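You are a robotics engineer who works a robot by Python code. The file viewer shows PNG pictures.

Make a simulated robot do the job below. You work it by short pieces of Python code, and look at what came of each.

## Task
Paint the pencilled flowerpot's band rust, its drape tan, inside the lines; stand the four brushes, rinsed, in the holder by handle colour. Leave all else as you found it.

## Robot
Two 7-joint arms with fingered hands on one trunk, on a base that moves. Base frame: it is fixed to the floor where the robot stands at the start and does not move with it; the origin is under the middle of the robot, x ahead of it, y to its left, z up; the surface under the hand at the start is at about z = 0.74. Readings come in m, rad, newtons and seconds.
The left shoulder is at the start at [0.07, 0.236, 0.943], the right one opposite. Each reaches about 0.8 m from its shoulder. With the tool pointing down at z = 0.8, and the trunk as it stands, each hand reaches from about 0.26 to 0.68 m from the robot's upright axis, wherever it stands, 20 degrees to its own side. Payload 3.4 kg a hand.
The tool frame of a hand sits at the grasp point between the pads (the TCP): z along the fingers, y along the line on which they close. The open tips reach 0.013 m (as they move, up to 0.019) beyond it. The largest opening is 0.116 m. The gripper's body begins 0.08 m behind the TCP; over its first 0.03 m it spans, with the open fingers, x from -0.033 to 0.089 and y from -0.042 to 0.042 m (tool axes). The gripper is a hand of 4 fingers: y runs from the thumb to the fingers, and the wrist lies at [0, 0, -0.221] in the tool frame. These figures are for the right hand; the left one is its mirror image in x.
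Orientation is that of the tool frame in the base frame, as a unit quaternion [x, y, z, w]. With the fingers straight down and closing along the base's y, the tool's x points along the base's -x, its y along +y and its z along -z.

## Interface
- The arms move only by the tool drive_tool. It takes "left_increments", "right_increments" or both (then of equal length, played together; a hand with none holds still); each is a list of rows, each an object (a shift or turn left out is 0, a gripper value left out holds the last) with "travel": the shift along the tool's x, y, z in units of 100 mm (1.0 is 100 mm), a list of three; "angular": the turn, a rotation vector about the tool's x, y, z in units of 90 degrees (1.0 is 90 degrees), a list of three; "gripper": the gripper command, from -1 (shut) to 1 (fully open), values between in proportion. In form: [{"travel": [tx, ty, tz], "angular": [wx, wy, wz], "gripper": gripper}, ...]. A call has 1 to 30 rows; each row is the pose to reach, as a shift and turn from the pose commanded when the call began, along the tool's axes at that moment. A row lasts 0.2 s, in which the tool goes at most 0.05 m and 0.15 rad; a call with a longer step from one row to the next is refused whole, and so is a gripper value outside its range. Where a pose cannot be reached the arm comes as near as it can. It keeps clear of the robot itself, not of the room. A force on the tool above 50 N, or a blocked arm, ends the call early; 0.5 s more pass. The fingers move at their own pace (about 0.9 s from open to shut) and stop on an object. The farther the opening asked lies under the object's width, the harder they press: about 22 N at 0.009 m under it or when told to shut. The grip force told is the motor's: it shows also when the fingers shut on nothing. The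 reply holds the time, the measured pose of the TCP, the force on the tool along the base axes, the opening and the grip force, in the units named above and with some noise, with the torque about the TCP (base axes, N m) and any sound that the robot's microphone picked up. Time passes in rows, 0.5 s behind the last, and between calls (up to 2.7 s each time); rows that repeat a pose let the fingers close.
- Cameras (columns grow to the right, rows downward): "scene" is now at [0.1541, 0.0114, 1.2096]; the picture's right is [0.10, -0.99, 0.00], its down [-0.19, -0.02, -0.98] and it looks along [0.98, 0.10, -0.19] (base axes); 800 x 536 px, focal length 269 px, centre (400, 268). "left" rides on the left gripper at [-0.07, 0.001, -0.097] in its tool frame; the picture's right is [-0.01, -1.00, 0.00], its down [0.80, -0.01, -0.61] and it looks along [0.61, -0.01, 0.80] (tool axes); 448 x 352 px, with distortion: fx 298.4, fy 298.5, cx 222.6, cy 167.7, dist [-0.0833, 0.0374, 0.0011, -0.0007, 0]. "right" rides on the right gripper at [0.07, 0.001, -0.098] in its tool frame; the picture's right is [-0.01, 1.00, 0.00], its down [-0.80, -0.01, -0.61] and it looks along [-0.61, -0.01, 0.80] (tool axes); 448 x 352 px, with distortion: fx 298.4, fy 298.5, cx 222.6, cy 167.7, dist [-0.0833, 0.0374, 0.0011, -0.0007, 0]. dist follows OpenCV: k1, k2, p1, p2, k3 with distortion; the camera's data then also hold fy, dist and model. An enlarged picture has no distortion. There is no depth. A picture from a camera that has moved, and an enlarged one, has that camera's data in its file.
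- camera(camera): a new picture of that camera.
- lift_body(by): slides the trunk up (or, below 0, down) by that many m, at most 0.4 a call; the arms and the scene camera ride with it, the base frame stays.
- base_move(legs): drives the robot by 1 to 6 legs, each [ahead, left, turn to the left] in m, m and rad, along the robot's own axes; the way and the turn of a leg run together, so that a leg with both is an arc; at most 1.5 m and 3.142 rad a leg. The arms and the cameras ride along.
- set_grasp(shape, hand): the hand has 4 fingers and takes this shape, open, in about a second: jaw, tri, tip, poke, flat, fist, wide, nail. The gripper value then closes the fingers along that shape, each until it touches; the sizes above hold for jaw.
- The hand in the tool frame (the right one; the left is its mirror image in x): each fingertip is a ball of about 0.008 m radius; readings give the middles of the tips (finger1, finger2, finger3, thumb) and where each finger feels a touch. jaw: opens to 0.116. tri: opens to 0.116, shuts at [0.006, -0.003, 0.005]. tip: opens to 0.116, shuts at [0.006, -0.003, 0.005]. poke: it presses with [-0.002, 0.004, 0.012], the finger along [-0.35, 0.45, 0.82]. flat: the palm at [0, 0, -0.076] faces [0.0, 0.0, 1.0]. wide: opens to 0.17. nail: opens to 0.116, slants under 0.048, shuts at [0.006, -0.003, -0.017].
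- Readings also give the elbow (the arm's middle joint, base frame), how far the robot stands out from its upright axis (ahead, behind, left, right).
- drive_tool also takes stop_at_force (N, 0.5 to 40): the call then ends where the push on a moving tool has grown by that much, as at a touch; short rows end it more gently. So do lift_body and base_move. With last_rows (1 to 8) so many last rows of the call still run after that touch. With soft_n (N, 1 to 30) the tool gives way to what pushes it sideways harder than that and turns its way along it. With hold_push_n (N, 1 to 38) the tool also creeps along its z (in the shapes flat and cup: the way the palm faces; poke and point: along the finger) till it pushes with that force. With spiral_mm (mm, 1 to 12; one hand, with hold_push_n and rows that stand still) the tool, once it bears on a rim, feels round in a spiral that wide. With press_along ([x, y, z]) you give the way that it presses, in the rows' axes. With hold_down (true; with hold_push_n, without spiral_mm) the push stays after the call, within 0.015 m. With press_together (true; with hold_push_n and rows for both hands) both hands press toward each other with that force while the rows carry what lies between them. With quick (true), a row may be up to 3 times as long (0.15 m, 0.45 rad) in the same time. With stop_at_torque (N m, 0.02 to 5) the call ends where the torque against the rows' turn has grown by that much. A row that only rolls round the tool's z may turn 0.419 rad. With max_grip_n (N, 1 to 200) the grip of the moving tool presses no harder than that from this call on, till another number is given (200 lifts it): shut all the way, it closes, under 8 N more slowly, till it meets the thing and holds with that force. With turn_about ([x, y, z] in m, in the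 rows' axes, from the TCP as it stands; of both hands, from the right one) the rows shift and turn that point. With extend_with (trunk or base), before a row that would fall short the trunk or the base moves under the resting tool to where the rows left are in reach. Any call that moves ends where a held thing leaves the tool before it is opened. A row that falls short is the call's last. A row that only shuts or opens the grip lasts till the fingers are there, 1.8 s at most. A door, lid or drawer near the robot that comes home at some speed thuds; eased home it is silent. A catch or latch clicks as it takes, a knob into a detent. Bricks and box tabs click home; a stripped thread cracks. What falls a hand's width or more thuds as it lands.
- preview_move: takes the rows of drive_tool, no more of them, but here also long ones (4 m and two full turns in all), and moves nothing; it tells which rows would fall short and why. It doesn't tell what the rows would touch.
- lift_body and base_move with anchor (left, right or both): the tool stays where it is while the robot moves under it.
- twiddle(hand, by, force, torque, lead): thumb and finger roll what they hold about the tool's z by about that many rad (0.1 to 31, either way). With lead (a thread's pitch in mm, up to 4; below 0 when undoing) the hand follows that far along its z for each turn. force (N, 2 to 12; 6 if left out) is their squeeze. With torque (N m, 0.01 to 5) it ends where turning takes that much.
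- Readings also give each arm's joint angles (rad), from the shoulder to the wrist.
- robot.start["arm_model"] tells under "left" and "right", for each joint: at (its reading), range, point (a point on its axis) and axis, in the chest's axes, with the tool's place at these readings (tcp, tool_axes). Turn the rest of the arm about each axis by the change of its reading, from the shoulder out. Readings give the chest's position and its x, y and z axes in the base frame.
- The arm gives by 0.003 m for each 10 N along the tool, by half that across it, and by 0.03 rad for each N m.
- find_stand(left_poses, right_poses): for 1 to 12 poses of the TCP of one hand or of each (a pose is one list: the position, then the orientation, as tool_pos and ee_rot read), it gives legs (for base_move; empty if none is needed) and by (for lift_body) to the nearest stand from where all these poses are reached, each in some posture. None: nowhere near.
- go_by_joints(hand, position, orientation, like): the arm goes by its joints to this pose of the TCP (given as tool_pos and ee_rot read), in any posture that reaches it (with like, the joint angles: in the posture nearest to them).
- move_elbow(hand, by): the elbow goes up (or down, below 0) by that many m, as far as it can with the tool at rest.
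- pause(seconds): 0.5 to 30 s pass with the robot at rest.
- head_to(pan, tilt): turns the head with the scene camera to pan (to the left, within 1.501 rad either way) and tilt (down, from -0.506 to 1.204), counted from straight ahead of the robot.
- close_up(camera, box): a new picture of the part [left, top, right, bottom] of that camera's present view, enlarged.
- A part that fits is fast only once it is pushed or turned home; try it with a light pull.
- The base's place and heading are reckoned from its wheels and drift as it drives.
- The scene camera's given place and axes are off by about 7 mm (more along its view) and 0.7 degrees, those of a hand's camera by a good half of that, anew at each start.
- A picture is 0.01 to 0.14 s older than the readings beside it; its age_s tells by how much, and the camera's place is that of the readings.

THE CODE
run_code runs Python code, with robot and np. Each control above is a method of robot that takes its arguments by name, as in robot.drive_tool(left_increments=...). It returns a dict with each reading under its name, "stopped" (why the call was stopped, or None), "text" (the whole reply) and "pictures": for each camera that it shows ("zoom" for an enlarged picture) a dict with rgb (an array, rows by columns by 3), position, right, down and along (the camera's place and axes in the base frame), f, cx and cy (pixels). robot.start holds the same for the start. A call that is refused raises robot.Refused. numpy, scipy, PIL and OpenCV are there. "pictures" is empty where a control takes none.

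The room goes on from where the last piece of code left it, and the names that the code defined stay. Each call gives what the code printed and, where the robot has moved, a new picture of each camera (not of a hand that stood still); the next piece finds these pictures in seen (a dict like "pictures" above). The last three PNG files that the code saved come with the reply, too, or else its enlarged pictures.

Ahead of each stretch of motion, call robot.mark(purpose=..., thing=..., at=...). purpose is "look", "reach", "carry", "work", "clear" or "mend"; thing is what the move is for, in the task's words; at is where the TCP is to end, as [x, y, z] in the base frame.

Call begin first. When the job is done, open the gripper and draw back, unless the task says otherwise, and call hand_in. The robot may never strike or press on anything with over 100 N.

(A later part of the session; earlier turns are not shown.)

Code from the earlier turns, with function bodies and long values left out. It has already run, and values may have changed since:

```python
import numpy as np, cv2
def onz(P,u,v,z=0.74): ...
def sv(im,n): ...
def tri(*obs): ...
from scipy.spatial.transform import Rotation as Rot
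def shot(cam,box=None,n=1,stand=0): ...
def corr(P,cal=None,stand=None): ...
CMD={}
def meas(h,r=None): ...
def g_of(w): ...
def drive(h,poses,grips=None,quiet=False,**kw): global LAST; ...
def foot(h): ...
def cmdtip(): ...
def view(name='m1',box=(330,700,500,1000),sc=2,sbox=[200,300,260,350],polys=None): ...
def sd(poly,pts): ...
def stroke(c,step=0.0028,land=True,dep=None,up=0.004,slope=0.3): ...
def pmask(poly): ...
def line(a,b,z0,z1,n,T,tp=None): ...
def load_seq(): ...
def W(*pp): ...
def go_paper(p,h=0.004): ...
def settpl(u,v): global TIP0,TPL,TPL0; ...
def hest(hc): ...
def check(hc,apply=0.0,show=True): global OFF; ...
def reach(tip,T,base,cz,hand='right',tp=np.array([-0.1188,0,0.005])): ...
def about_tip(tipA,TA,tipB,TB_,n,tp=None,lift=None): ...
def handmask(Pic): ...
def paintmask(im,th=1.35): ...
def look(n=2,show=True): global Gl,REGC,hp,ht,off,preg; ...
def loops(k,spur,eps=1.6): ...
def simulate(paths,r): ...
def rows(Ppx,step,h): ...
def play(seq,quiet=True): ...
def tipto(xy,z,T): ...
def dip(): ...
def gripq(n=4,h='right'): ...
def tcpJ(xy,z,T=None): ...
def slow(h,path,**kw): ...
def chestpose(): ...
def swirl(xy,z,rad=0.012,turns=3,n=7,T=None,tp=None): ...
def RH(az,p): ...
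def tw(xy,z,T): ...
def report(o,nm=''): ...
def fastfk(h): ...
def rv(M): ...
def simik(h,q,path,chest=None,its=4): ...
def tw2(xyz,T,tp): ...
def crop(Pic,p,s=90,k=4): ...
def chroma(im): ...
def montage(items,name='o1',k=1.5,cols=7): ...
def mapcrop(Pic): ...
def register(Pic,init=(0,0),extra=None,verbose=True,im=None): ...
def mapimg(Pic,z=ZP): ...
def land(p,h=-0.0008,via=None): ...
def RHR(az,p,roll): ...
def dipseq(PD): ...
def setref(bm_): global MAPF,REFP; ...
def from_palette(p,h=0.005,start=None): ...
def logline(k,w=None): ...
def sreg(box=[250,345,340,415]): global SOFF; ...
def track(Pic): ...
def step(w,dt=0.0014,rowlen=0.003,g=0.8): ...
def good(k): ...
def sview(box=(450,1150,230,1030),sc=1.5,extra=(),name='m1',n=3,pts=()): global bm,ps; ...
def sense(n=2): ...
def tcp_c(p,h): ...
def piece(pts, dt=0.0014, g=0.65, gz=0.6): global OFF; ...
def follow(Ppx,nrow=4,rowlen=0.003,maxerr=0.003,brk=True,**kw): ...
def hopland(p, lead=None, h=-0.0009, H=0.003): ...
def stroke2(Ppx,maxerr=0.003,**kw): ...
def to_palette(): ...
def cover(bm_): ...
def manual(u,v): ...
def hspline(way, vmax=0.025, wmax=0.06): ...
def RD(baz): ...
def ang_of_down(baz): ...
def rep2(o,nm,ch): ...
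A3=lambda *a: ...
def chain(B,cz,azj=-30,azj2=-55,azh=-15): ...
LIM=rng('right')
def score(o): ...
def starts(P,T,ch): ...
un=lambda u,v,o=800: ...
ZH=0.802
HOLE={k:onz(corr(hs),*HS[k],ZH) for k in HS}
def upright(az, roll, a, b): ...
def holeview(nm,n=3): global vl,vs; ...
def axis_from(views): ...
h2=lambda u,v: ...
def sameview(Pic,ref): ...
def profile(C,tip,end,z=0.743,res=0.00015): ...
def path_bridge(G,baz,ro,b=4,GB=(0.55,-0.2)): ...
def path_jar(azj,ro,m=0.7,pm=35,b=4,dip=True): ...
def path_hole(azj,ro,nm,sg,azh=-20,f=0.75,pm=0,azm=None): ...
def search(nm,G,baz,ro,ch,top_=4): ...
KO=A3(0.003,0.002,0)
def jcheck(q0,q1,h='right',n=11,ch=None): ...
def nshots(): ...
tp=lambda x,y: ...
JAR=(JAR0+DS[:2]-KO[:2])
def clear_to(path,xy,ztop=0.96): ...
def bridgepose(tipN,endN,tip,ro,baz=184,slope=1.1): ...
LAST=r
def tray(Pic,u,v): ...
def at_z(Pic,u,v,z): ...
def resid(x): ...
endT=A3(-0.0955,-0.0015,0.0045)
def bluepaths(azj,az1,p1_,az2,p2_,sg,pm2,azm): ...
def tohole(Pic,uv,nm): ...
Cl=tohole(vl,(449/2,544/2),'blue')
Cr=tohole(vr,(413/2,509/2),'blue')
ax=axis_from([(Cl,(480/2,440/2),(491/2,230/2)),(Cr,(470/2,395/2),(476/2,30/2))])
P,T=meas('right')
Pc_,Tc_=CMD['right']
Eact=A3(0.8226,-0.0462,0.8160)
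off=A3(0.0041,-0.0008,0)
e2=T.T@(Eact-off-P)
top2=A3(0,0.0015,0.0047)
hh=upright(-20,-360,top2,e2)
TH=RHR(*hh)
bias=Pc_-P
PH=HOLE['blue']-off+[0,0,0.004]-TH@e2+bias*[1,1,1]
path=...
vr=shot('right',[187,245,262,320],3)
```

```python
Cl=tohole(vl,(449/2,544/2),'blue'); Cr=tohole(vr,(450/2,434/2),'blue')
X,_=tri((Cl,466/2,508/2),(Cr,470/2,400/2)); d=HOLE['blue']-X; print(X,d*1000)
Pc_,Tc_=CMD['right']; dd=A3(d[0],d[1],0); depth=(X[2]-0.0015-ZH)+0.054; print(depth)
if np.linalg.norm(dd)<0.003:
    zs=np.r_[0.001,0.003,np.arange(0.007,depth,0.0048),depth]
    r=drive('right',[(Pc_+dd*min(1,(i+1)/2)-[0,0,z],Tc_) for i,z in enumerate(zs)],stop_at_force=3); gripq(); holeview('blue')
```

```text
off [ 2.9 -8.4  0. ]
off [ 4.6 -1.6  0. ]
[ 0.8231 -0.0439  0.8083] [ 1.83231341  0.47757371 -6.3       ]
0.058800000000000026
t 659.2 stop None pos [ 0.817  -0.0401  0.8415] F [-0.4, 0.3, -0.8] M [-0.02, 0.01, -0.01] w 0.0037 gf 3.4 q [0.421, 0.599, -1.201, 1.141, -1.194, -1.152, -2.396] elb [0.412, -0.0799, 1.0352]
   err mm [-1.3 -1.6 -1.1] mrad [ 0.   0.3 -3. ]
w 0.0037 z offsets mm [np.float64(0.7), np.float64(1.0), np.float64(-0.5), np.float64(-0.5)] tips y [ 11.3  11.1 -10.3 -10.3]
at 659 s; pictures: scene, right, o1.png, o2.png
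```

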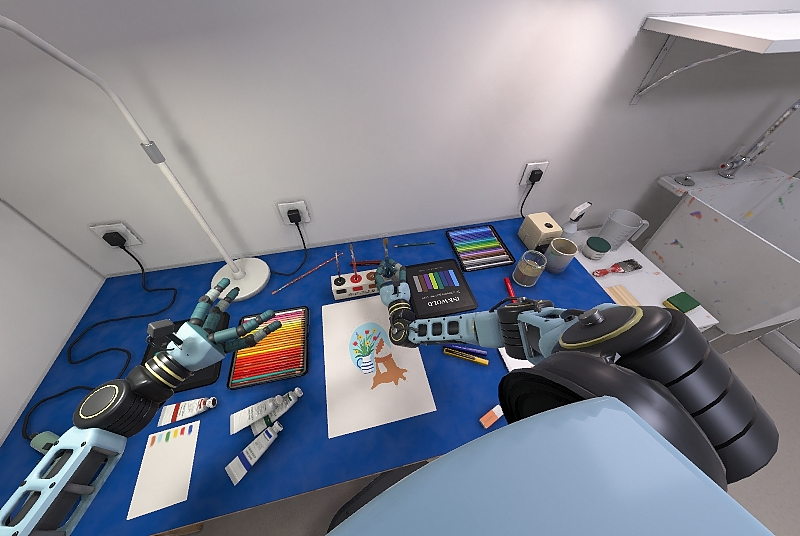

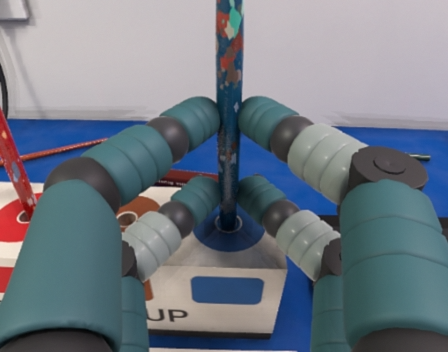

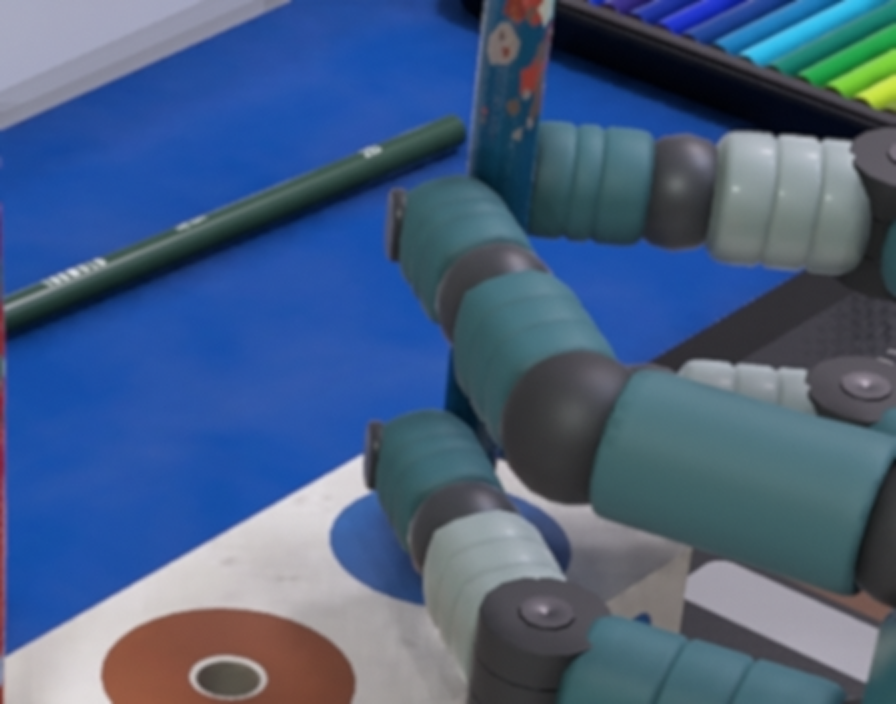

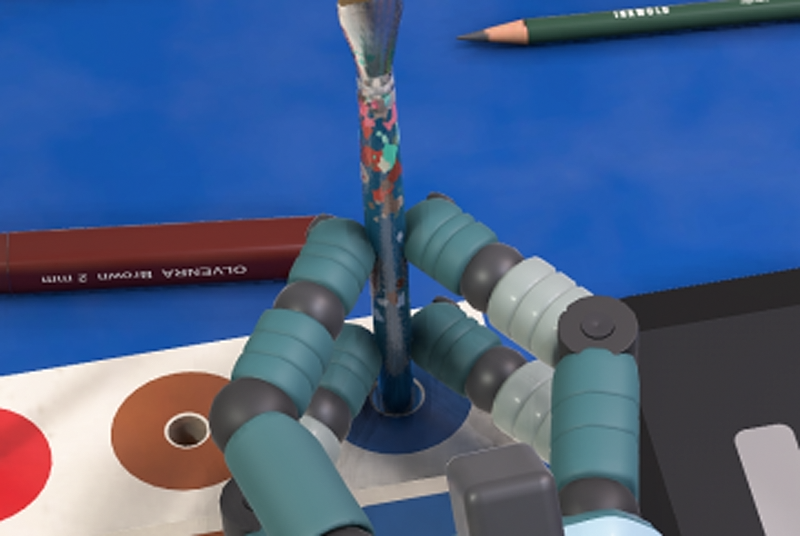

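```python
Pc_,Tc_=CMD['right']; back=-Tc_[:,2]*[1,1,0]; Pe=Pc_+back*0.07+[0,0,0.03]
robot.mark(purpose='clear',thing='blue brush in the holder',at=Pe.tolist())
path=[(Pc_,Tc_)]*2+[(Pc_+back*a+[0,0,b],Tc_) for a,b in ((0.004,0),(0.015,0.002),(0.033,0.008),(0.055,0.02),(0.07,0.03))]
r=drive('right',path,grips=g_of(0.02))
vs=shot('scene',[320,215,420,305],3); sv(vs['rgb'],'o1')
```

```text
t 661.8 stop None pos [ 0.7507 -0.017   0.8731] F [0.0, 0.4, -1.0] M [0.03, 0.01, 0.03] w 0.019 gf 0.1 q [0.274, 0.764, -1.19, 1.548, -1.161, -1.312, -2.566] elb [0.3703, -0.1179, 1.0485]
   err mm [-1.9 -2.4  0.5] mrad [ 1.   5.8 -3.1]
at 662 s; pictures: scene, right, o1.png
```

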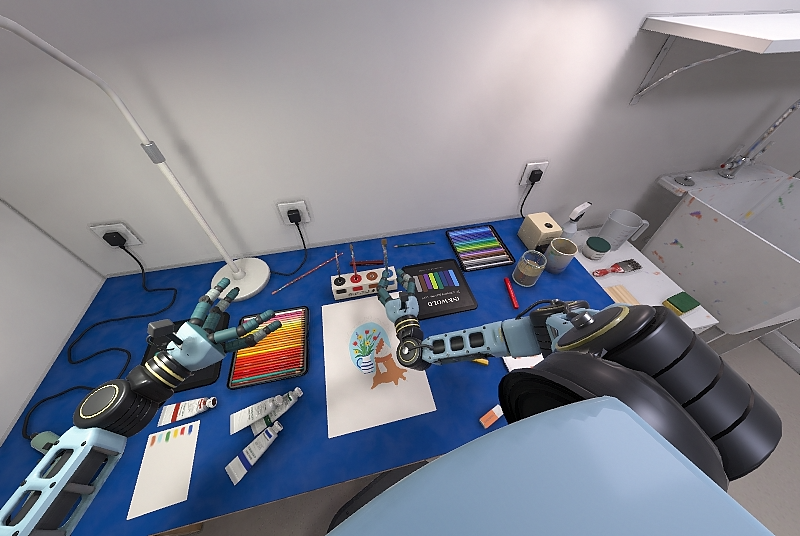

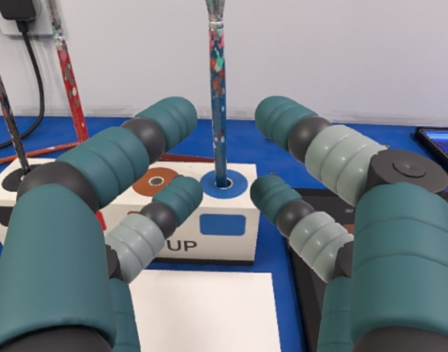

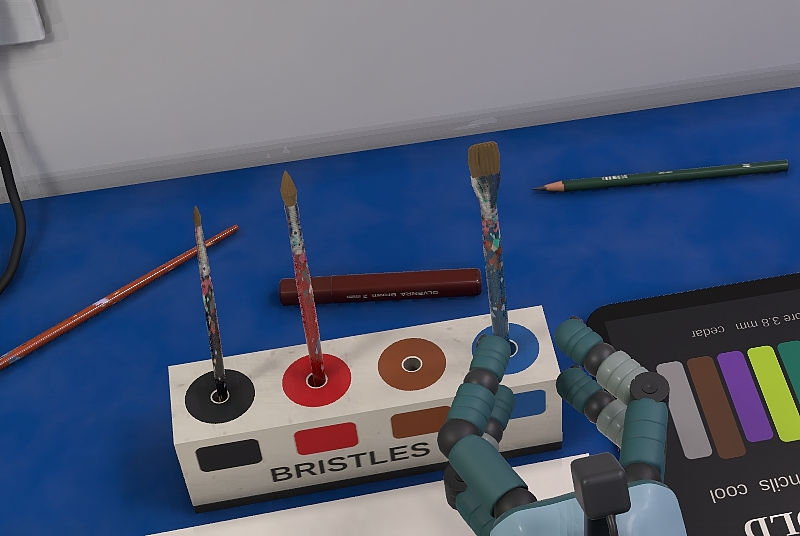

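```python
print(LIM); print(LAST['text'])
print(chestpose())
```

```text
[[-1.15192  2.96706]
 [-0.40143  2.56563]
 [-2.56563  2.56563]
 [ 0.03491  2.51327]
 [-2.86234  2.86234]
 [-2.00713  2.00713]
 [-3.00197  3.00197]]
time: 661.8
left_tool_pos: [0.7564, 0.3102, 1.014]
left_ee_rot: [0.396, 0.587, -0.395, 0.585]
left_ft_force: [-0.8, 0.1, -0.1]
left_moment: [-0.04, 0.01, 0.0]
left_gripper_width: 0.1162
left_grasp_force: 0.1
left_shape: jaw
left_fingertips: [[-0.019, 0.0659, 0.0057], [0.0191, 0.0661, 0.005], [0.0191, -0.0666, 0.005], [-0.0189, -0.0667, 0.0052]]
left_joint angles: [0.445, 0.693, -0.81, 1.646, 2.473, -0.541, -0.133]
left_elbow: [0.4203, 0.6815, 1.0591]
right_tool_pos: [0.7507, -0.017, 0.8731]
right_ee_rot: [0.684, -0.113, 0.708, 0.135]
right_ft_force: [0.0, 0.4, -1.0]
right_moment: [0.03, 0.01, 0.03]
right_gripper_width: 0.019
right_grasp_force: 0.1
right_shape: jaw
right_fingertips: [[0.0185, 0.0174, 0.0054], [-0.0192, 0.0186, 0.0056], [-0.0184, -0.0178, 0.0053], [0.019, -0.0194, 0.0053]]
right_joint angles: [0.274, 0.764, -1.19, 1.548, -1.161, -1.312, -2.566]
right_elbow: [0.3703, -0.1179, 1.0485]
right joints allow a turn about the tool's z of: [5.585, -0.524]
trunk travel left (down, up): [-0.758, 0.182]
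robot x, y, heading: [0.2362, 0.2903, -0.0]
stands out: [0.596, 0.263, 0.473, 0.48]
chest position: [0.2372, 0.2896, 1.2507]
chest axes: [[1.0, -0.0007, -0.002], [0.0007, 1.0, 0.0002], [0.002, -0.0002, 1.0]]
head pan, tilt: [-0.599, 0.852]
(array([0.2372, 0.2896, 1.2507]), array([[ 1.e+00,  7.e-04,  2.e-03],
       [-7.e-04,  1.e+00, -2.e-04],
       [-2.e-03,  2.e-04,  1.e+00]]))
at 662 s; pictures: none, as the robot has not moved
```

```python
vb1=shot('scene',[262,255,322,300],3); sv(vb1['rgb'],'o1'); vb2=shot('scene',[295,240,355,285],3); sv(vb2['rgb'],'o2')
l=shot('left',None,2); sv(cv2.resize(l['rgb'],None,fx=2,fy=2,interpolation=cv2.INTER_CUBIC),'o3')
```

```text
at 662 s; pictures: o1.png, o2.png, o3.png
```

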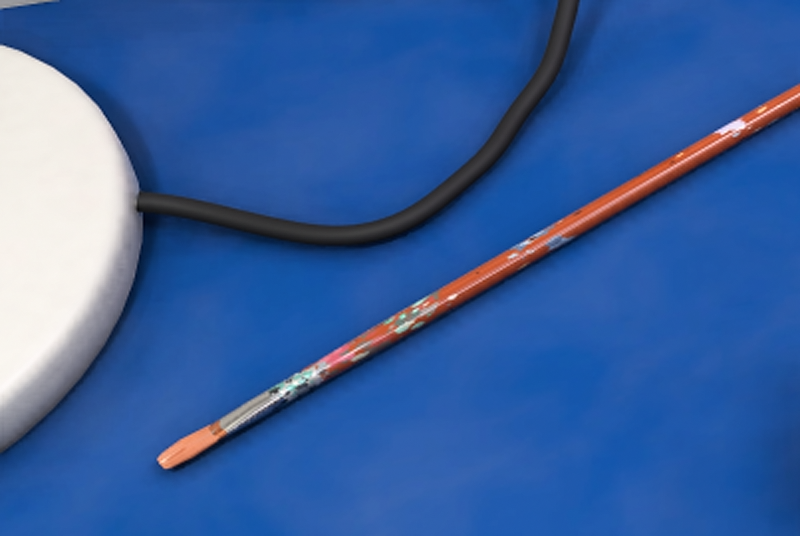

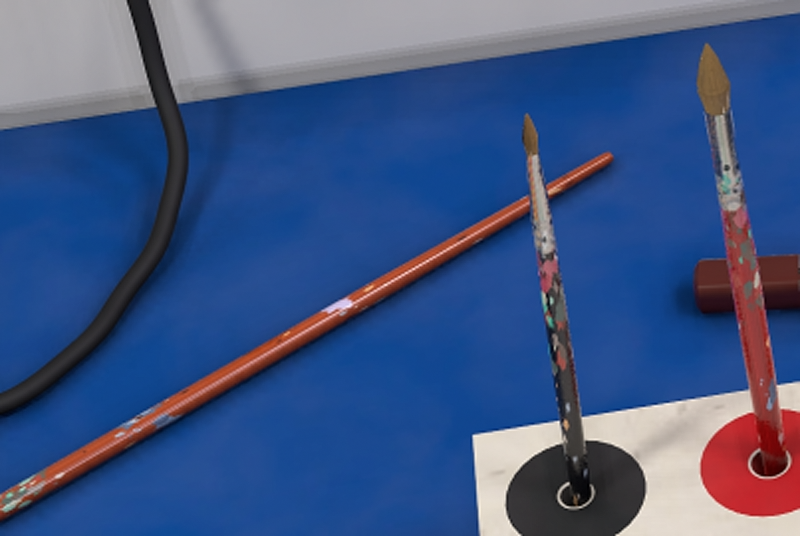

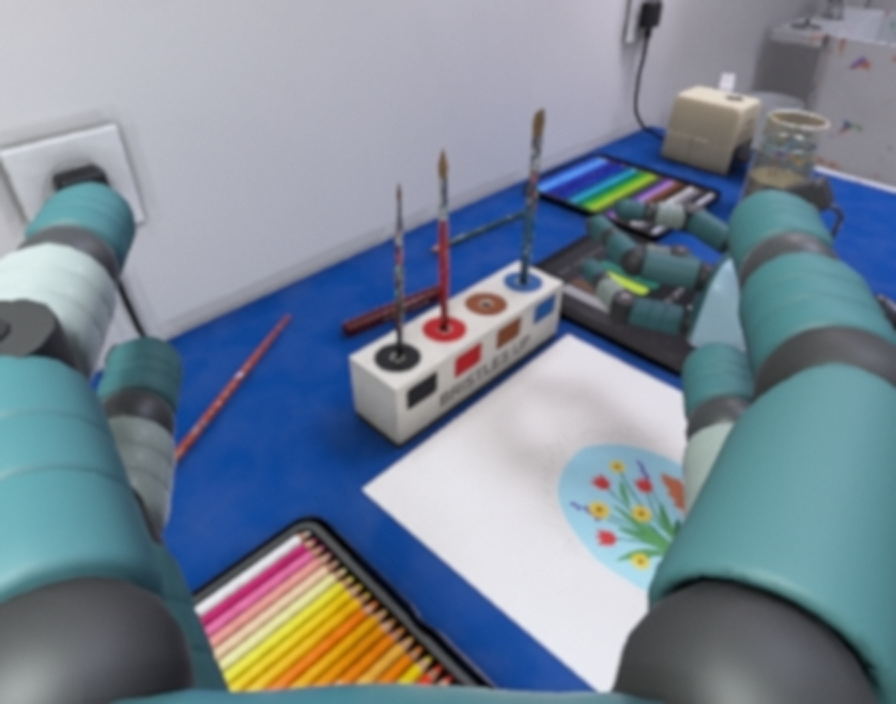

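```python
C1,C2=corr(vb1),corr(vb2); U=A3(0.930,-0.367,0); V=A3(0.367,0.930,0)
bt=onz(C1,160,464,0.743); be=onz(C2,612,157,0.742); print('tip',bt,'end',be,np.linalg.norm(bt-be))
for nm,uv in (('tuft base',(218,430)),('ferrule end',(322,372)),('thick',(480,276))): X=onz(C1,*uv,0.743); print(nm,X.round(4),np.linalg.norm(X-bt))
dB=(be-bt)/np.linalg.norm(be-bt); nB=np.cross(A3(0,0,1),dB)
for uv in [(140,202),(250,225),(330,237),(400,222),(450,190),(500,140),(545,80),(567,10)]:
    X=onz(C1,*uv,0.743); print('cord',X.round(3),'along %.3f off %.3f'%((X-bt)@dB,(X-bt)@nB))
for uv in [(0,128),(400,70),(800,14)]: X=onz(C2,*uv,0.74); print('wall',X.round(3),X@U)
Cl=corr(l); Cl['position']=Cl['position']+A3(0.003,-0.0084,0)
for nm,a,b in (('black',(527,115),(399/2,184/2)),('red',(707,45),(443/2,150/2))): print(nm,tri((C2,*a),(Cl,*b)))
s=shot('scene',None,2); Cs=corr(s)
print('plug',tri((Cs,294,216),(Cl,80/2,178/2)))
sv(cv2.resize(s['rgb'],None,fx=1.6,fy=1.6,interpolation=cv2.INTER_CUBIC),'o1')
print('corner',onz(Cs,105,277,0.74))
```

```text
tip [1.0042818  0.28672309 0.743     ] end [1.04270683 0.01482852 0.742     ] 0.274598145159414
tuft base [1.0068 0.2702 0.743 ] 0.016741032160362244
ferrule end [1.0104 0.2401 0.743 ] 0.047018013601494865
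thick [1.0188 0.1916 0.743 ] 0.09621581181355365
cord [1.1   0.263 0.743] along 0.037 off 0.092
cord [1.074 0.239 0.743] along 0.057 off 0.062
cord [1.057 0.222 0.743] along 0.071 off 0.043
cord [1.051 0.203 0.743] along 0.089 off 0.035
cord [1.055 0.187 0.743] along 0.106 off 0.036
cord [1.065 0.168 0.743] along 0.126 off 0.044
cord [1.081 0.148 0.743] along 0.148 off 0.056
cord [1.104 0.132 0.743] along 0.167 off 0.078
wall [1.163 0.167 0.74 ] 1.02033703760681
wall [1.117 0.053 0.74 ] 1.0195805035602337
wall [ 1.069 -0.065  0.74 ] 1.0178597655413235
black (array([0.8788, 0.0847, 0.9351]), [0.0004, 0.0004])
red (array([0.8666, 0.0437, 0.9446]), [0.0006, 0.0006])
plug (array([1.1122, 0.1236, 0.9168]), [0.0018, 0.0018])
corner [1.39438563 0.73249178 0.74      ]
at 662 s; pictures: o1.png
```

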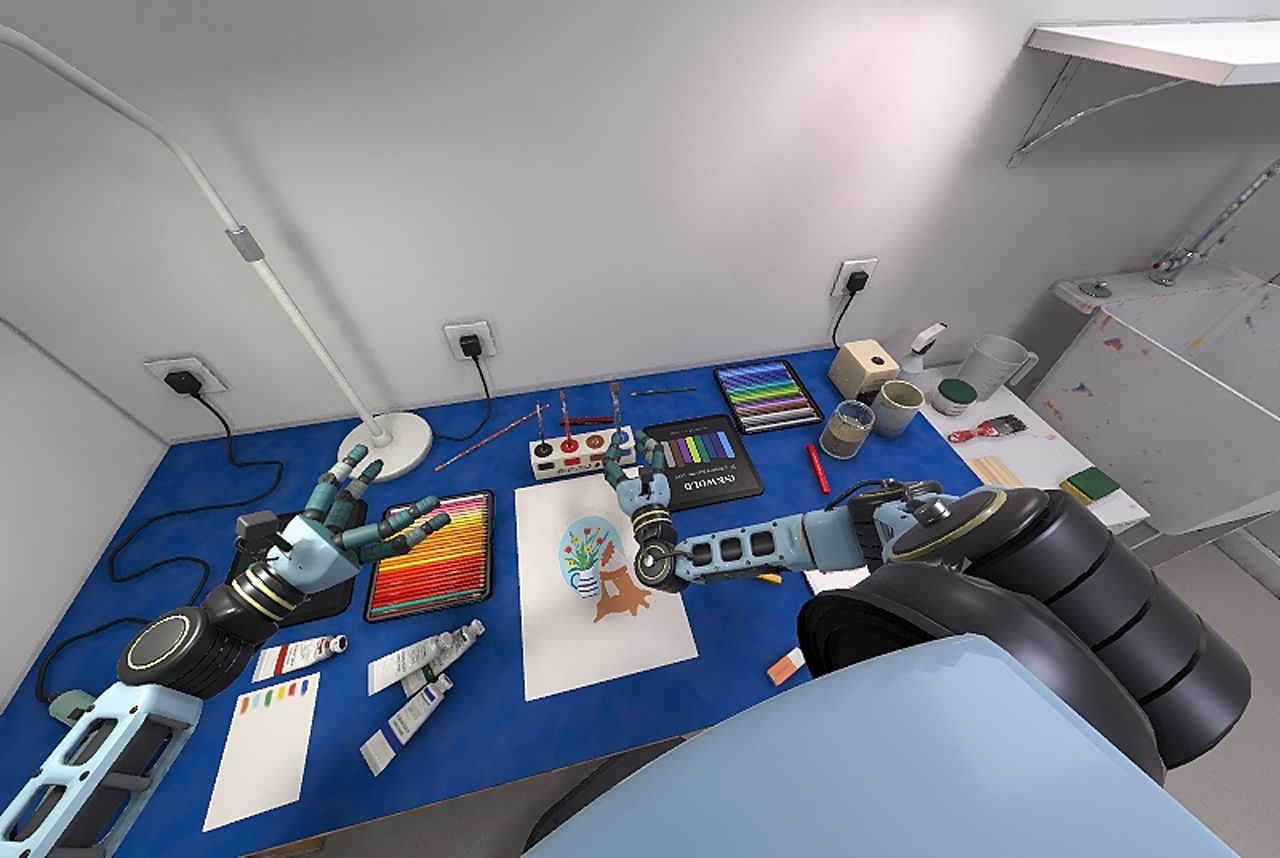

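```python
S0=dict(robot.start['pictures']['scene']); S0['cam']='scene'; sv(cv2.resize(S0['rgb'],None,fx=1.6,fy=1.6,interpolation=cv2.INTER_CUBIC),'o1')
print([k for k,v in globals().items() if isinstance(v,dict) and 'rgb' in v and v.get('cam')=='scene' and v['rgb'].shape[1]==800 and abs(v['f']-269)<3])
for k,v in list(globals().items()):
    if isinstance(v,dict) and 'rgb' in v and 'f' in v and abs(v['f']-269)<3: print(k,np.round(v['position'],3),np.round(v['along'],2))
```

```text
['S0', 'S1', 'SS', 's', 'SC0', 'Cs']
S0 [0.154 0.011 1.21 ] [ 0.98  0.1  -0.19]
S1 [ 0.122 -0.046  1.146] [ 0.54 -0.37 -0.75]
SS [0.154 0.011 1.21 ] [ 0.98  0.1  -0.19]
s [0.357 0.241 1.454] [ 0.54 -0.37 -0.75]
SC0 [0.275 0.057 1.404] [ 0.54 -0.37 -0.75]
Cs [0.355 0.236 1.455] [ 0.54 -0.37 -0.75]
at 662 s; pictures: o1.png
```

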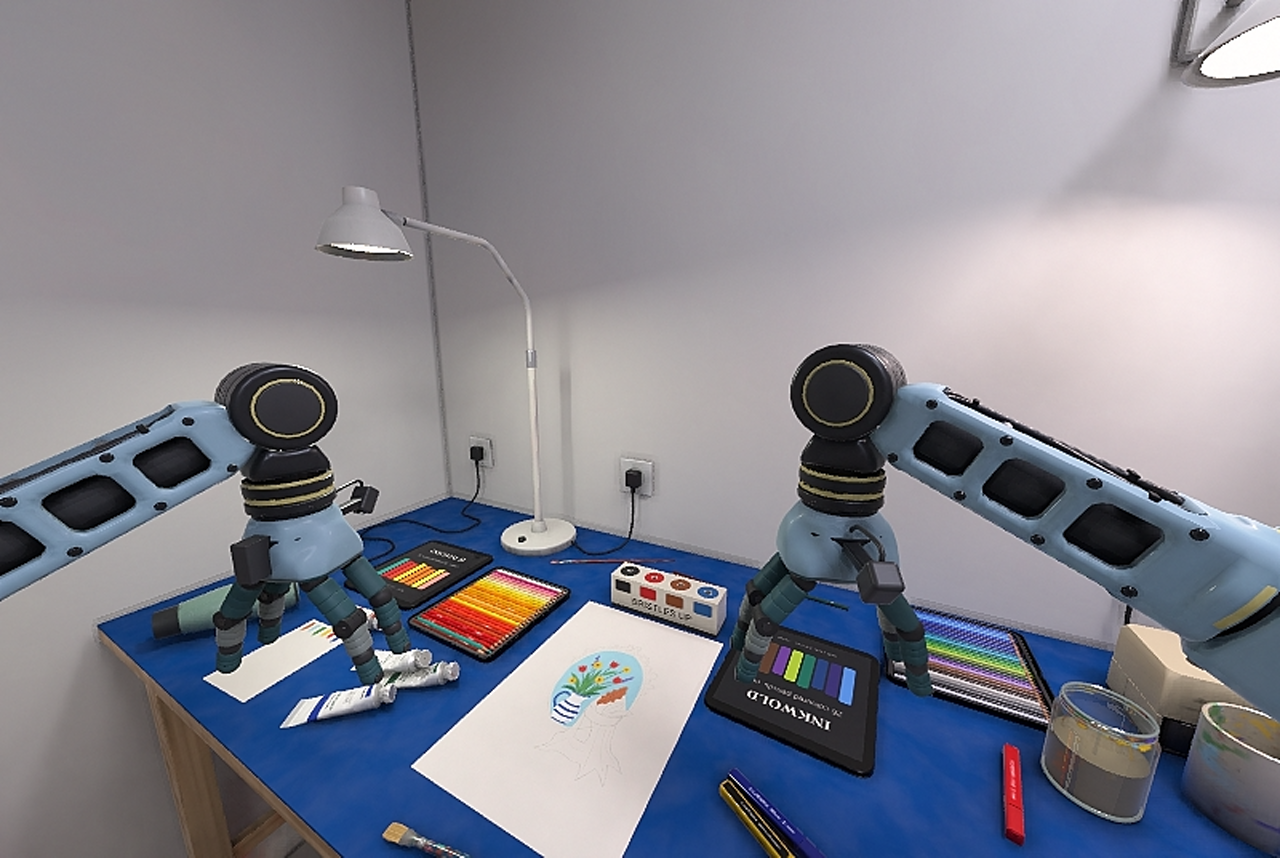

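```python
GD=0.13
Gb=(bt+dB*GD)[:2]-KO[:2]; print(Gb)
tipB=A3(GD,0,0.0047); endB=A3(GD-0.2746,0,0.0047)
def uv2(u_,v_): return (U*u_+V*v_)[:2]
def p_carry(vm=0.04,wm=0.1):
    return hspline([(A3(*Gb,0.735),(-82,90,-180)),(A3(*Gb,0.76),(-82,90,-180)),(A3(*uv2(0.895,0.40),0.81),(-92,90,-180)),(A3(*uv2(0.885,0.20),0.81),(-92,90,-180)),(A3(*uv2(0.82,0.10),0.80),(-70,90,-180)),(A3(0.68,-0.21,0.785),(-15,90,-180)),(A3(0.555,-0.205,0.765),(4,90,-180)),(A3(0.555,-0.205,0.745),(4,90,-180))],vmax=vm,wmax=wm)
def p_jar(azj,m=0.7,pm=35,vm=0.04,wm=0.1,dip=True):
    b=(4,90,-180); j=(azj,0,-180); PJ=np.r_[JAR,0.862]-RHR(*j)@tipB
    return hspline([(A3(0.555,-0.205,0.756),b),(A3(0.555,-0.21,0.80),b),(A3(0.575,-0.33,0.965),(b[0]+(azj-b[0])*m,pm,-180)),(PJ,j)]+([(PJ-[0,0,0.095],j),(PJ,j)] if dip else []),vmax=vm,wmax=wm)
def p_hole(azj,sg,pm=0,azm=-30,vm=0.04,wm=0.1,ins=True):
    j=(azj,0,-180); PJ=np.r_[JAR,0.862]-RHR(*j)@tipB; hh=(-20,0,-180+sg*180); PH=HOLE['brown']-KO+[0,0,0.012]-RHR(*hh)@endB
    return hspline([(PJ,j),(A3(0.69,-0.17,1.0),(azm,pm,-180+sg*140)),(PH+[-0.07,0.026,0.02],(-20,0,hh[2]-sg*2)),(PH,hh)]+([(PH-[0,0,0.067],hh)] if ins else []),vmax=vm,wmax=wm)
def armclear(o,path,pts=((0.879,0.085,0.937),(0.866,0.044,0.947),(0.825,-0.044,0.958))):
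    m=9
    for (q,E,e),(P,T) in zip(o,path):
        W=P-0.2214*T[:,2]
        for s_ in np.linspace(0,1,12):
            X=W+(E-W)*s_
            for p in pts: m=min(m,np.hypot(np.linalg.norm(X[:2]-p[:2]),max(0,X[2]-p[2])))
    return m
PCAR=p_carry(); res=[]
import time; t0=time.time()
for B in ((0.42,0.34),(0.44,0.36),(0.45,0.39),(0.47,0.43)):
  for cz in (1.14,1.18,1.22):
    ch=(A3(*B,cz),np.eye(3)); W=A3(*Gb,0.732+0.2214); dist=np.linalg.norm(W-ch[0]-[0.0673,-0.236,0])
    out=[]
    if dist<0.572:
      for sw,q in starts(*PCAR[0],ch):
        o=simik('right',q,PCAR,ch,its=2); out.append((sw,round(score(o),2),round(armclear(o,PCAR),3),q[5:].round(1).tolist()))
    print(B,cz,'u %.3f dist %.3f'%(A3(*B,0)@U,dist),out)
print(time.time()-t0)
```

```text
[1.01947294 0.15600302]
(0.42, 0.34) 1.14 u 0.266 dist 0.566 [(0, np.float64(-0.04), np.float64(0.04), [-1.6, -0.0]), (15, np.float64(0.01), np.float64(0.042), [-1.6, 0.0]), (30, np.float64(-0.01), np.float64(0.049), [-1.6, 0.1]), (45, np.float64(-12.2), np.float64(0.06), [1.5, -3.0]), (45, np.float64(-0.03), np.float64(0.06), [-1.5, 0.2]), (60, np.float64(-12.2), np.float64(0.065), [1.4, -2.9]), (60, np.float64(0.17), np.float64(0.065), [-1.4, 0.2]), (75, np.float64(-12.2), np.float64(0.071), [1.4, -2.9]), (75, np.float64(0.17), np.float64(0.071), [-1.4, 0.3]), (90, np.float64(-12.2), np.float64(0.079), [1.3, -2.8]), (90, np.float64(0.12), np.float64(0.079), [-1.3, 0.3]), (105, np.float64(-12.2), np.float64(0.087), [1.2, -2.8]), (105, np.float64(0.01), np.float64(0.087), [-1.2, 0.3]), (120, np.float64(-12.2), np.float64(0.096), [1.1, -2.9]), (120, np.float64(-0.12), np.float64(0.096), [-1.1, 0.3])]
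(0.42, 0.34) 1.18 u 0.266 dist 0.581 []
(0.42, 0.34) 1.22 u 0.266 dist 0.597 []
(0.44, 0.36) 1.14 u 0.277 dist 0.546 [(0, np.float64(-0.13), np.float64(0.039), [-1.7, -0.1]), (15, np.float64(-0.02), np.float64(0.039), [-1.7, 0.0]), (30, np.float64(-0.01), np.float64(0.047), [-1.6, 0.1]), (45, np.float64(-13.06), np.float64(0.051), [1.6, -2.9]), (45, np.float64(-0.96), np.float64(0.051), [-1.6, 0.2]), (60, np.float64(-12.96), np.float64(0.056), [1.5, -2.8]), (60, np.float64(0.12), np.float64(0.056), [-1.5, 0.3]), (75, np.float64(-12.96), np.float64(0.065), [1.4, -2.8]), (75, np.float64(0.12), np.float64(0.066), [-1.4, 0.4]), (90, np.float64(-12.95), np.float64(0.077), [1.3, -2.8]), (90, np.float64(0.07), np.float64(0.077), [-1.3, 0.4]), (105, np.float64(-12.95), np.float64(0.089), [1.2, -2.8]), (105, np.float64(-0.04), np.float64(0.089), [-1.2, 0.4]), (120, np.float64(-12.95), np.float64(0.102), [1.1, -2.8]), (120, np.float64(-0.16), np.float64(0.102), [-1.1, 0.4])]
(0.44, 0.36) 1.18 u 0.277 dist 0.561 [(0, np.float64(0.08), np.float64(0.052), [-1.6, -0.1]), (15, np.float64(0.1), np.float64(0.054), [-1.5, 0.0]), (30, np.float64(-0.17), np.float64(0.062), [-1.5, 0.1]), (45, np.float64(-0.66), np.float64(0.068), [-1.4, 0.2]), (60, np.float64(-12.74), np.float64(0.072), [1.4, -2.9]), (60, np.float64(0.24), np.float64(0.072), [-1.4, 0.2]), (75, np.float64(-12.72), np.float64(0.079), [1.3, -2.8]), (75, np.float64(0.27), np.float64(0.079), [-1.3, 0.3]), (90, np.float64(-12.73), np.float64(0.088), [1.2, -2.8]), (90, np.float64(0.24), np.float64(0.088), [-1.2, 0.3]), (105, np.float64(-12.72), np.float64(0.098), [1.1, -2.8]), (105, np.float64(0.14), np.float64(0.098), [-1.1, 0.3]), (120, np.float64(-12.72), np.float64(0.107), [1.0, -2.8]), (120, np.float64(-0.01), np.float64(0.107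), [-1.0, 0.3])]
(0.44, 0.36) 1.22 u 0.277 dist 0.578 []
(0.45, 0.39) 1.14 u 0.275 dist 0.536 [(0, np.float64(-0.11), np.float64(0.039), [-1.7, -0.1]), (15, np.float64(-0.02), np.float64(0.041), [-1.7, -0.0]), (30, np.float64(0.04), np.float64(0.051), [-1.7, 0.1]), (45, np.float64(-13.83), np.float64(0.05), [1.6, -2.9]), (45, np.float64(-0.64), np.float64(0.05), [-1.6, 0.2]), (60, np.float64(-13.74), np.float64(0.055), [1.5, -2.9]), (60, np.float64(0.11), np.float64(0.055), [-1.5, 0.3]), (75, np.float64(-13.74), np.float64(0.064), [1.4, -2.8]), (75, np.float64(0.12), np.float64(0.065), [-1.4, 0.3]), (90, np.float64(-13.74), np.float64(0.077), [1.3, -2.8]), (90, np.float64(0.08), np.float64(0.077), [-1.3, 0.4]), (105, np.float64(-13.74), np.float64(0.091), [1.2, -2.8]), (105, np.float64(-0.02), np.float64(0.091), [-1.2, 0.4]), (120, np.float64(-13.74), np.float64(0.104), [1.0, -2.8]), (120, np.float64(-0.13), np.float64(0.104), [-1.0, 0.4])]
(0.45, 0.39) 1.18 u 0.275 dist 0.551 [(0, np.float64(0.08), np.float64(0.052), [-1.6, -0.1]), (15, np.float64(0.09), np.float64(0.056), [-1.6, -0.0]), (30, np.float64(-0.01), np.float64(0.063), [-1.6, 0.1]), (45, np.float64(-0.78), np.float64(0.066), [-1.5, 0.2]), (60, np.float64(-13.64), np.float64(0.07), [1.4, -2.9]), (60, np.float64(0.21), np.float64(0.07), [-1.4, 0.2]), (75, np.float64(-13.64), np.float64(0.078), [1.3, -2.8]), (75, np.float64(0.24), np.float64(0.078), [-1.3, 0.3]), (90, np.float64(-13.64), np.float64(0.088), [1.2, -2.8]), (90, np.float64(0.23), np.float64(0.088), [-1.2, 0.3]), (105, np.float64(-13.64), np.float64(0.1), [1.1, -2.8]), (105, np.float64(0.15), np.float64(0.1), [-1.1, 0.3]), (120, np.float64(-13.64), np.float64(0.11), [1.0, -2.8]), (120, np.float64(0.01), np.float64(0.11), [-1.0, 0.3])]
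(0.45, 0.39) 1.22 u 0.275 dist 0.569 [(0, np.float64(0.2), np.float64(0.066), [-1.4, -0.1]), (15, np.float64(0.13), np.float64(0.069), [-1.4, -0.0]), (30, np.float64(-0.05), np.float64(0.076), [-1.4, 0.0]), (45, np.float64(-0.81), np.float64(0.086), [-1.4, 0.1]), (60, np.float64(0.13), np.float64(0.089), [-1.3, 0.2]), (75, np.float64(-13.76), np.float64(0.094), [1.2, -2.9]), (75, np.float64(0.21), np.float64(0.094), [-1.2, 0.2]), (90, np.float64(-13.67), np.float64(0.101), [1.1, -2.9]), (90, np.float64(0.29), np.float64(0.101), [-1.1, 0.2]), (105, np.float64(-13.65), np.float64(0.108), [1.0, -2.9]), (105, np.float64(0.2), np.float64(0.108), [-1.0, 0.2]), (120, np.float64(-13.64), np.float64(0.115), [1.0, -2.9]), (120, np.float64(0.08), np.float64(0.115), [-1.0, 0.2])]
(0.47, 0.43) 1.14 u 0.279 dist 0.518 [(0, np.float64(-0.2), np.float64(0.04), [-1.8, -0.2]), (15, np.float64(-0.04), np.float64(0.047), [-1.8, -0.1]), (30, np.float64(0.02), np.float64(0.052), [-1.7, 0.0]), (45, np.float64(-0.16), np.float64(0.05), [-1.6, 0.2]), (60, np.float64(-14.8), np.float64(0.053), [1.5, -2.9]), (60, np.float64(0.12), np.float64(0.053), [-1.5, 0.2]), (75, np.float64(-14.8), np.float64(0.063), [1.4, -2.8]), (75, np.float64(0.13), np.float64(0.063), [-1.4, 0.3]), (90, np.float64(-14.79), np.float64(0.078), [1.3, -2.8]), (90, np.float64(0.09), np.float64(0.078), [-1.3, 0.4]), (105, np.float64(-14.79), np.float64(0.093), [1.2, -2.8]), (105, np.float64(0.01), np.float64(0.094), [-1.2, 0.4]), (120, np.float64(-14.79), np.float64(0.108), [1.0, -2.8]), (120, np.float64(-0.1), np.float64(0.108), [-1.0, 0.4])]
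(0.47, 0.43) 1.18 u 0.279 dist 0.534 [(0, np.float64(0.06), np.float64(0.054), [-1.7, -0.2]), (15, np.float64(0.08), np.float64(0.059), [-1.6, -0.1]), (30, np.float64(0.05), np.float64(0.064), [-1.6, 0.0]), (45, np.float64(-0.37), np.float64(0.064), [-1.5, 0.1]), (60, np.float64(-14.92), np.float64(0.067), [1.4, -2.9]), (60, np.float64(0.07), np.float64(0.067), [-1.4, 0.2]), (75, np.float64(-14.84), np.float64(0.076), [1.3, -2.9]), (75, np.float64(0.22), np.float64(0.076), [-1.3, 0.3]), (90, np.float64(-14.83), np.float64(0.089), [1.2, -2.8]), (90, np.float64(0.22), np.float64(0.089), [-1.2, 0.3]), (105, np.float64(-14.82), np.float64(0.102), [1.1, -2.8]), (105, np.float64(0.16), np.float64(0.102), [-1.1, 0.3]), (120, np.float64(-14.83), np.float64(0.114), [1.0, -2.8]), (120, np.float64(0.05), np.float64(0.114), [-1.0, 0.3])]
(0.47, 0.43) 1.22 u 0.279 dist 0.552 [(0, np.float64(0.19), np.float64(0.067), [-1.5, -0.2]), (15, np.float64(0.2), np.float64(0.072), [-1.5, -0.1]), (30, np.float64(0.03), np.float64(0.077), [-1.5, -0.0]), (45, np.float64(-0.57), np.float64(0.081), [-1.4, 0.1]), (60, np.float64(-0.26), np.float64(0.084), [-1.3, 0.2]), (75, np.float64(-15.88), np.float64(0.091), [1.2, -2.9]), (75, np.float64(-0.05), np.float64(0.091), [-1.2, 0.2]), (90, np.float64(-15.33), np.float64(0.101), [1.1, -2.9]), (90, np.float64(0.18), np.float64(0.101), [-1.1, 0.2]), (105, np.float64(-15.05), np.float64(0.11), [1.0, -2.9]), (105, np.float64(0.09), np.float64(0.11), [-1.0, 0.3]), (120, np.float64(-14.95), np.float64(0.119), [0.9, -2.9]), (120, np.float64(0.03), np.float64(0.119), [-0.9, 0.2])]
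4.253612279891968
at 662 s; pictures: none, as the robot has not moved
```

```python
t0=time.time()
for B,cz in (((0.445,0.37),1.185),((0.455,0.395),1.19)):
    ch=(A3(*B,cz),np.eye(3))
    for sw,q in starts(*PCAR[0],ch):
        if sw not in (75,90) or q[5]>0: continue
        o=simik('right',q,PCAR,ch,its=2); print(B,cz,sw,q); qb=rep2(o,'carry',ch); rs=[]
        for azj in (-45,-60,-75,-90):
          for m,pm in ((0.7,35),(0.5,45)):
            o2=simik('right',qb,p_jar(azj,m,pm),ch,its=2); s2=score(o2)
            if s2<0.0: continue
            for sg in (1,-1):
              for pm_,azm in ((0,-30),(0,-50),(-20,-40),(20,-40)):
                o3=simik('right',o2[-1][0],p_hole(azj,sg,pm_,azm),ch,its=2); rs.append((round(min(s2,score(o3)),2),round(s2,2),azj,m,pm,sg,pm_,azm,o2[-1][0].round(2),o3[-1][0].round(2),o3[-1][1].round(2)))
        rs.sort(key=lambda x:-x[0])
        for x in rs[:5]: print('   ',*x)
print(time.time()-t0)
```

```text
(0.445, 0.37) 1.185 75 [ 1.05  0.38 -1.31  0.82  1.17 -1.3   0.29]
carry          n 30 step 0.20 margin 0.52(j2) q4 0.82..1.85 err 0.0000 elbz 1.06 end [ 0.62  1.97 -1.86  1.8   1.87 -0.38 -2.08] [ 0.46 -0.13  1.25]
(0.445, 0.37) 1.185 90 [ 1.17  0.39 -1.59  0.82  1.41 -1.2   0.32]
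carry          n 30 step 0.18 margin 0.47(j2) q4 0.82..1.85 err 0.0000 elbz 1.08 end [ 0.96  2.03 -2.06  1.8   1.69 -0.51 -2.01] [ 0.42 -0.12  1.23]
(0.455, 0.395) 1.19 75 [ 1.01  0.46 -1.27  0.9   1.16 -1.3   0.28]
carry          n 30 step 0.23 margin 0.56(j2) q4 0.90..1.74 err 0.0000 elbz 1.06 end [ 0.64  1.94 -1.9   1.68  2.08 -0.38 -2.31] [ 0.47 -0.11  1.24]
(0.455, 0.395) 1.19 90 [ 1.15  0.48 -1.57  0.9   1.39 -1.19  0.32]
carry          n 30 step 0.20 margin 0.48(j3) q4 0.90..1.74 err 0.0000 elbz 1.09 end [ 0.96  1.99 -2.09  1.68  1.86 -0.5  -2.2 ] [ 0.44 -0.1   1.23]
1.749366283416748
at 662 s; pictures: none, as the robot has not moved
```

```python
t0=time.time()
B=(0.45,0.38)
for cz in (1.19,1.26):
    ch=(A3(*B,cz),np.eye(3)); rs=[]
    for sw,q in starts(A3(0.555,-0.205,0.756),RHR(4,90,-180),ch):
        best=-99
        for azj in (-45,-60,-75,-90):
          for m,pm in ((0.7,35),(1.0,50)):
            o2=simik('right',q,p_jar(azj,m,pm),ch,its=2); s2=score(o2); best=max(best,s2)
            if s2<0.0: continue
            for sg in (1,-1):
              for pm_,azm in ((0,-30),(0,-50),(-20,-40),(20,-40)):
                o3=simik('right',o2[-1][0],p_hole(azj,sg,pm_,azm),ch,its=2); rs.append((round(min(s2,score(o3)),2),round(s2,2),sw,q,azj,m,pm,sg,pm_,azm,o2[-1][0].round(2),o3[-1][0].round(2),o3[-1][1].round(2)))
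        print(cz,sw,q,round(best,2))
    rs.sort(key=lambda x:-x[0])
    for x in rs[:6]: print('   ',*x)
print(time.time()-t0)
```

```text
1.19 15 [-0.2   0.12  1.33  1.77  0.23 -1.83 -2.91] -1.07
1.19 30 [-0.41  0.18  1.21  1.77 -2.69  1.77  0.42] -0.41
1.19 30 [-0.41  0.18  1.21  1.77  0.45 -1.77 -2.72] -0.43
1.19 45 [-0.61  0.27  1.1   1.77 -2.49  1.67  0.59] 0.04
1.19 45 [-0.61  0.27  1.1   1.77  0.65 -1.67 -2.55] 0.06
1.19 60 [-0.8   0.37  1.    1.77 -2.31  1.54  0.73] 0.18
1.19 60 [-0.8   0.37  1.    1.77  0.83 -1.54 -2.41] 0.21
1.19 75 [-0.99  0.49  0.93  1.77 -2.14  1.38  0.85] 0.05
1.19 75 [-0.99  0.49  0.93  1.77  1.   -1.38 -2.29] 0.09
    -0.94 0.03 75 [-0.99  0.49  0.93  1.77 -2.14  1.38  0.85] -60 1.0 50 -1 -20 -40 [-0.89  0.36  1.19  1.61 -1.73 -0.06  1.09] [-0.76 -0.13  0.28  2.15 -2.83 -0.18 -1.77] [0.35 0.17 0.97]
    -0.97 0.13 60 [-0.8   0.37  1.    1.77 -2.31  1.54  0.73] -75 0.7 35 -1 -20 -40 [-0.04  0.16  1.52  1.73 -2.53  0.37  1.04] [-0.76 -0.13  0.28  2.15 -2.83 -0.18 -1.77] [0.35 0.17 0.97]
    -0.97 0.05 75 [-0.99  0.49  0.93  1.77 -2.14  1.38  0.85] -75 0.7 35 -1 -20 -40 [-0.17  0.17  1.44  1.73 -2.71  0.31  1.35] [-0.76 -0.13  0.28  2.15 -2.83 -0.18 -1.77] [0.35 0.17 0.97]
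    -1.02 0.09 75 [-0.99  0.49  0.93  1.77  1.   -1.38 -2.29] -75 1.0 50 -1 0 -50 [-0.41  0.22  1.3   1.73 -0.1  -0.27 -1.02] [-0.79 -0.01  0.23  2.15 -2.33 -0.24 -2.22] [0.34 0.14 0.98]
    -1.23 0.03 75 [-0.99  0.49  0.93  1.77  1.   -1.38 -2.29] -90 0.7 35 -1 0 -50 [ 0.1   0.14  1.43  1.73 -0.44 -0.33 -1.24] [-0.79 -0.04  0.24  2.15 -2.4  -0.23 -2.15] [0.34 0.15 0.98]
    -1.34 0.13 60 [-0.8   0.37  1.    1.77 -2.31  1.54  0.73] -75 0.7 35 -1 0 -50 [-0.04  0.16  1.52  1.73 -2.53  0.37  1.04] [-0.76 -0.13  0.28  2.15 -2.83 -0.18 -1.77] [0.35 0.17 0.97]
1.26 15 [-0.19  0.1   1.3   1.56  0.2  -1.61 -2.93] -0.07
1.26 30 [-0.37  0.16  1.15  1.56 -2.74  1.56  0.38] 0.01
1.26 30 [-0.37  0.16  1.15  1.56  0.4  -1.56 -2.76] 0.03
1.26 45 [-0.54  0.26  1.01  1.56 -2.56  1.47  0.53] 0.07
1.26 45 [-0.54  0.26  1.01  1.56  0.58 -1.47 -2.61] 0.1
1.26 60 [-0.71  0.37  0.88  1.56 -2.38  1.37  0.67] 0.12
1.26 60 [-0.71  0.37  0.88  1.56  0.76 -1.37 -2.47] 0.24
1.26 75 [-0.86  0.5   0.77  1.56 -2.22  1.23  0.79] 0.05
1.26 75 [-0.86  0.5   0.77  1.56  0.92 -1.23 -2.35] 0.07
1.26 90 [-1.01  0.64  0.67  1.56 -2.07  1.09  0.9 ] -0.25
1.26 90 [-1.01  0.64  0.67  1.56  1.07 -1.09 -2.24] -0.22
    -0.09 0.04 45 [-0.54  0.26  1.01  1.56  0.58 -1.47 -2.61] -90 1.0 50 1 -20 -40 [ 0.14  0.11  1.48  1.54 -0.88 -0.12 -0.83] [-0.67 -0.12  0.28  1.87  0.16  0.37  1.5 ] [0.37 0.17 1.03]
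    -0.34 0.01 30 [-0.37  0.16  1.15  1.56 -2.74  1.56  0.38] -90 0.7 35 -1 -20 -40 [ 0.29  0.1   1.61  1.54 -2.64  0.08  0.77] [-0.68 -0.07  0.25  1.87 -2.83 -0.38 -1.76] [0.37 0.15 1.03]
    -0.34 0.09 60 [-0.71  0.37  0.88  1.56 -2.38  1.37  0.67] -75 0.7 35 -1 -20 -40 [-0.17  0.15  1.4   1.53 -2.15  0.11  0.77] [-0.68 -0.07  0.25  1.87 -2.83 -0.38 -1.76] [0.37 0.15 1.03]
    -0.34 0.05 75 [-0.86  0.5   0.77  1.56 -2.22  1.23  0.79] -75 0.7 35 -1 -20 -40 [-0.23  0.16  1.36  1.53 -2.45  0.07  1.13] [-0.68 -0.07  0.25  1.87 -2.83 -0.38 -1.76] [0.37 0.15 1.03]
    -0.59 0.01 30 [-0.37  0.16  1.15  1.56 -2.74  1.56  0.38] -90 0.7 35 -1 0 -50 [ 0.29  0.1   1.61  1.54 -2.64  0.08  0.77] [-0.68 -0.07  0.25  1.87 -2.83 -0.38 -1.76] [0.37 0.15 1.03]
    -0.6 0.09 60 [-0.71  0.37  0.88  1.56 -2.38  1.37  0.67] -75 0.7 35 -1 0 -50 [-0.17  0.15  1.4   1.53 -2.15  0.11  0.77] [-0.68 -0.07  0.25  1.87 -2.83 -0.38 -1.76] [0.37 0.15 1.03]
18.105965852737427
at 662 s; pictures: none, as the robot has not moved
```

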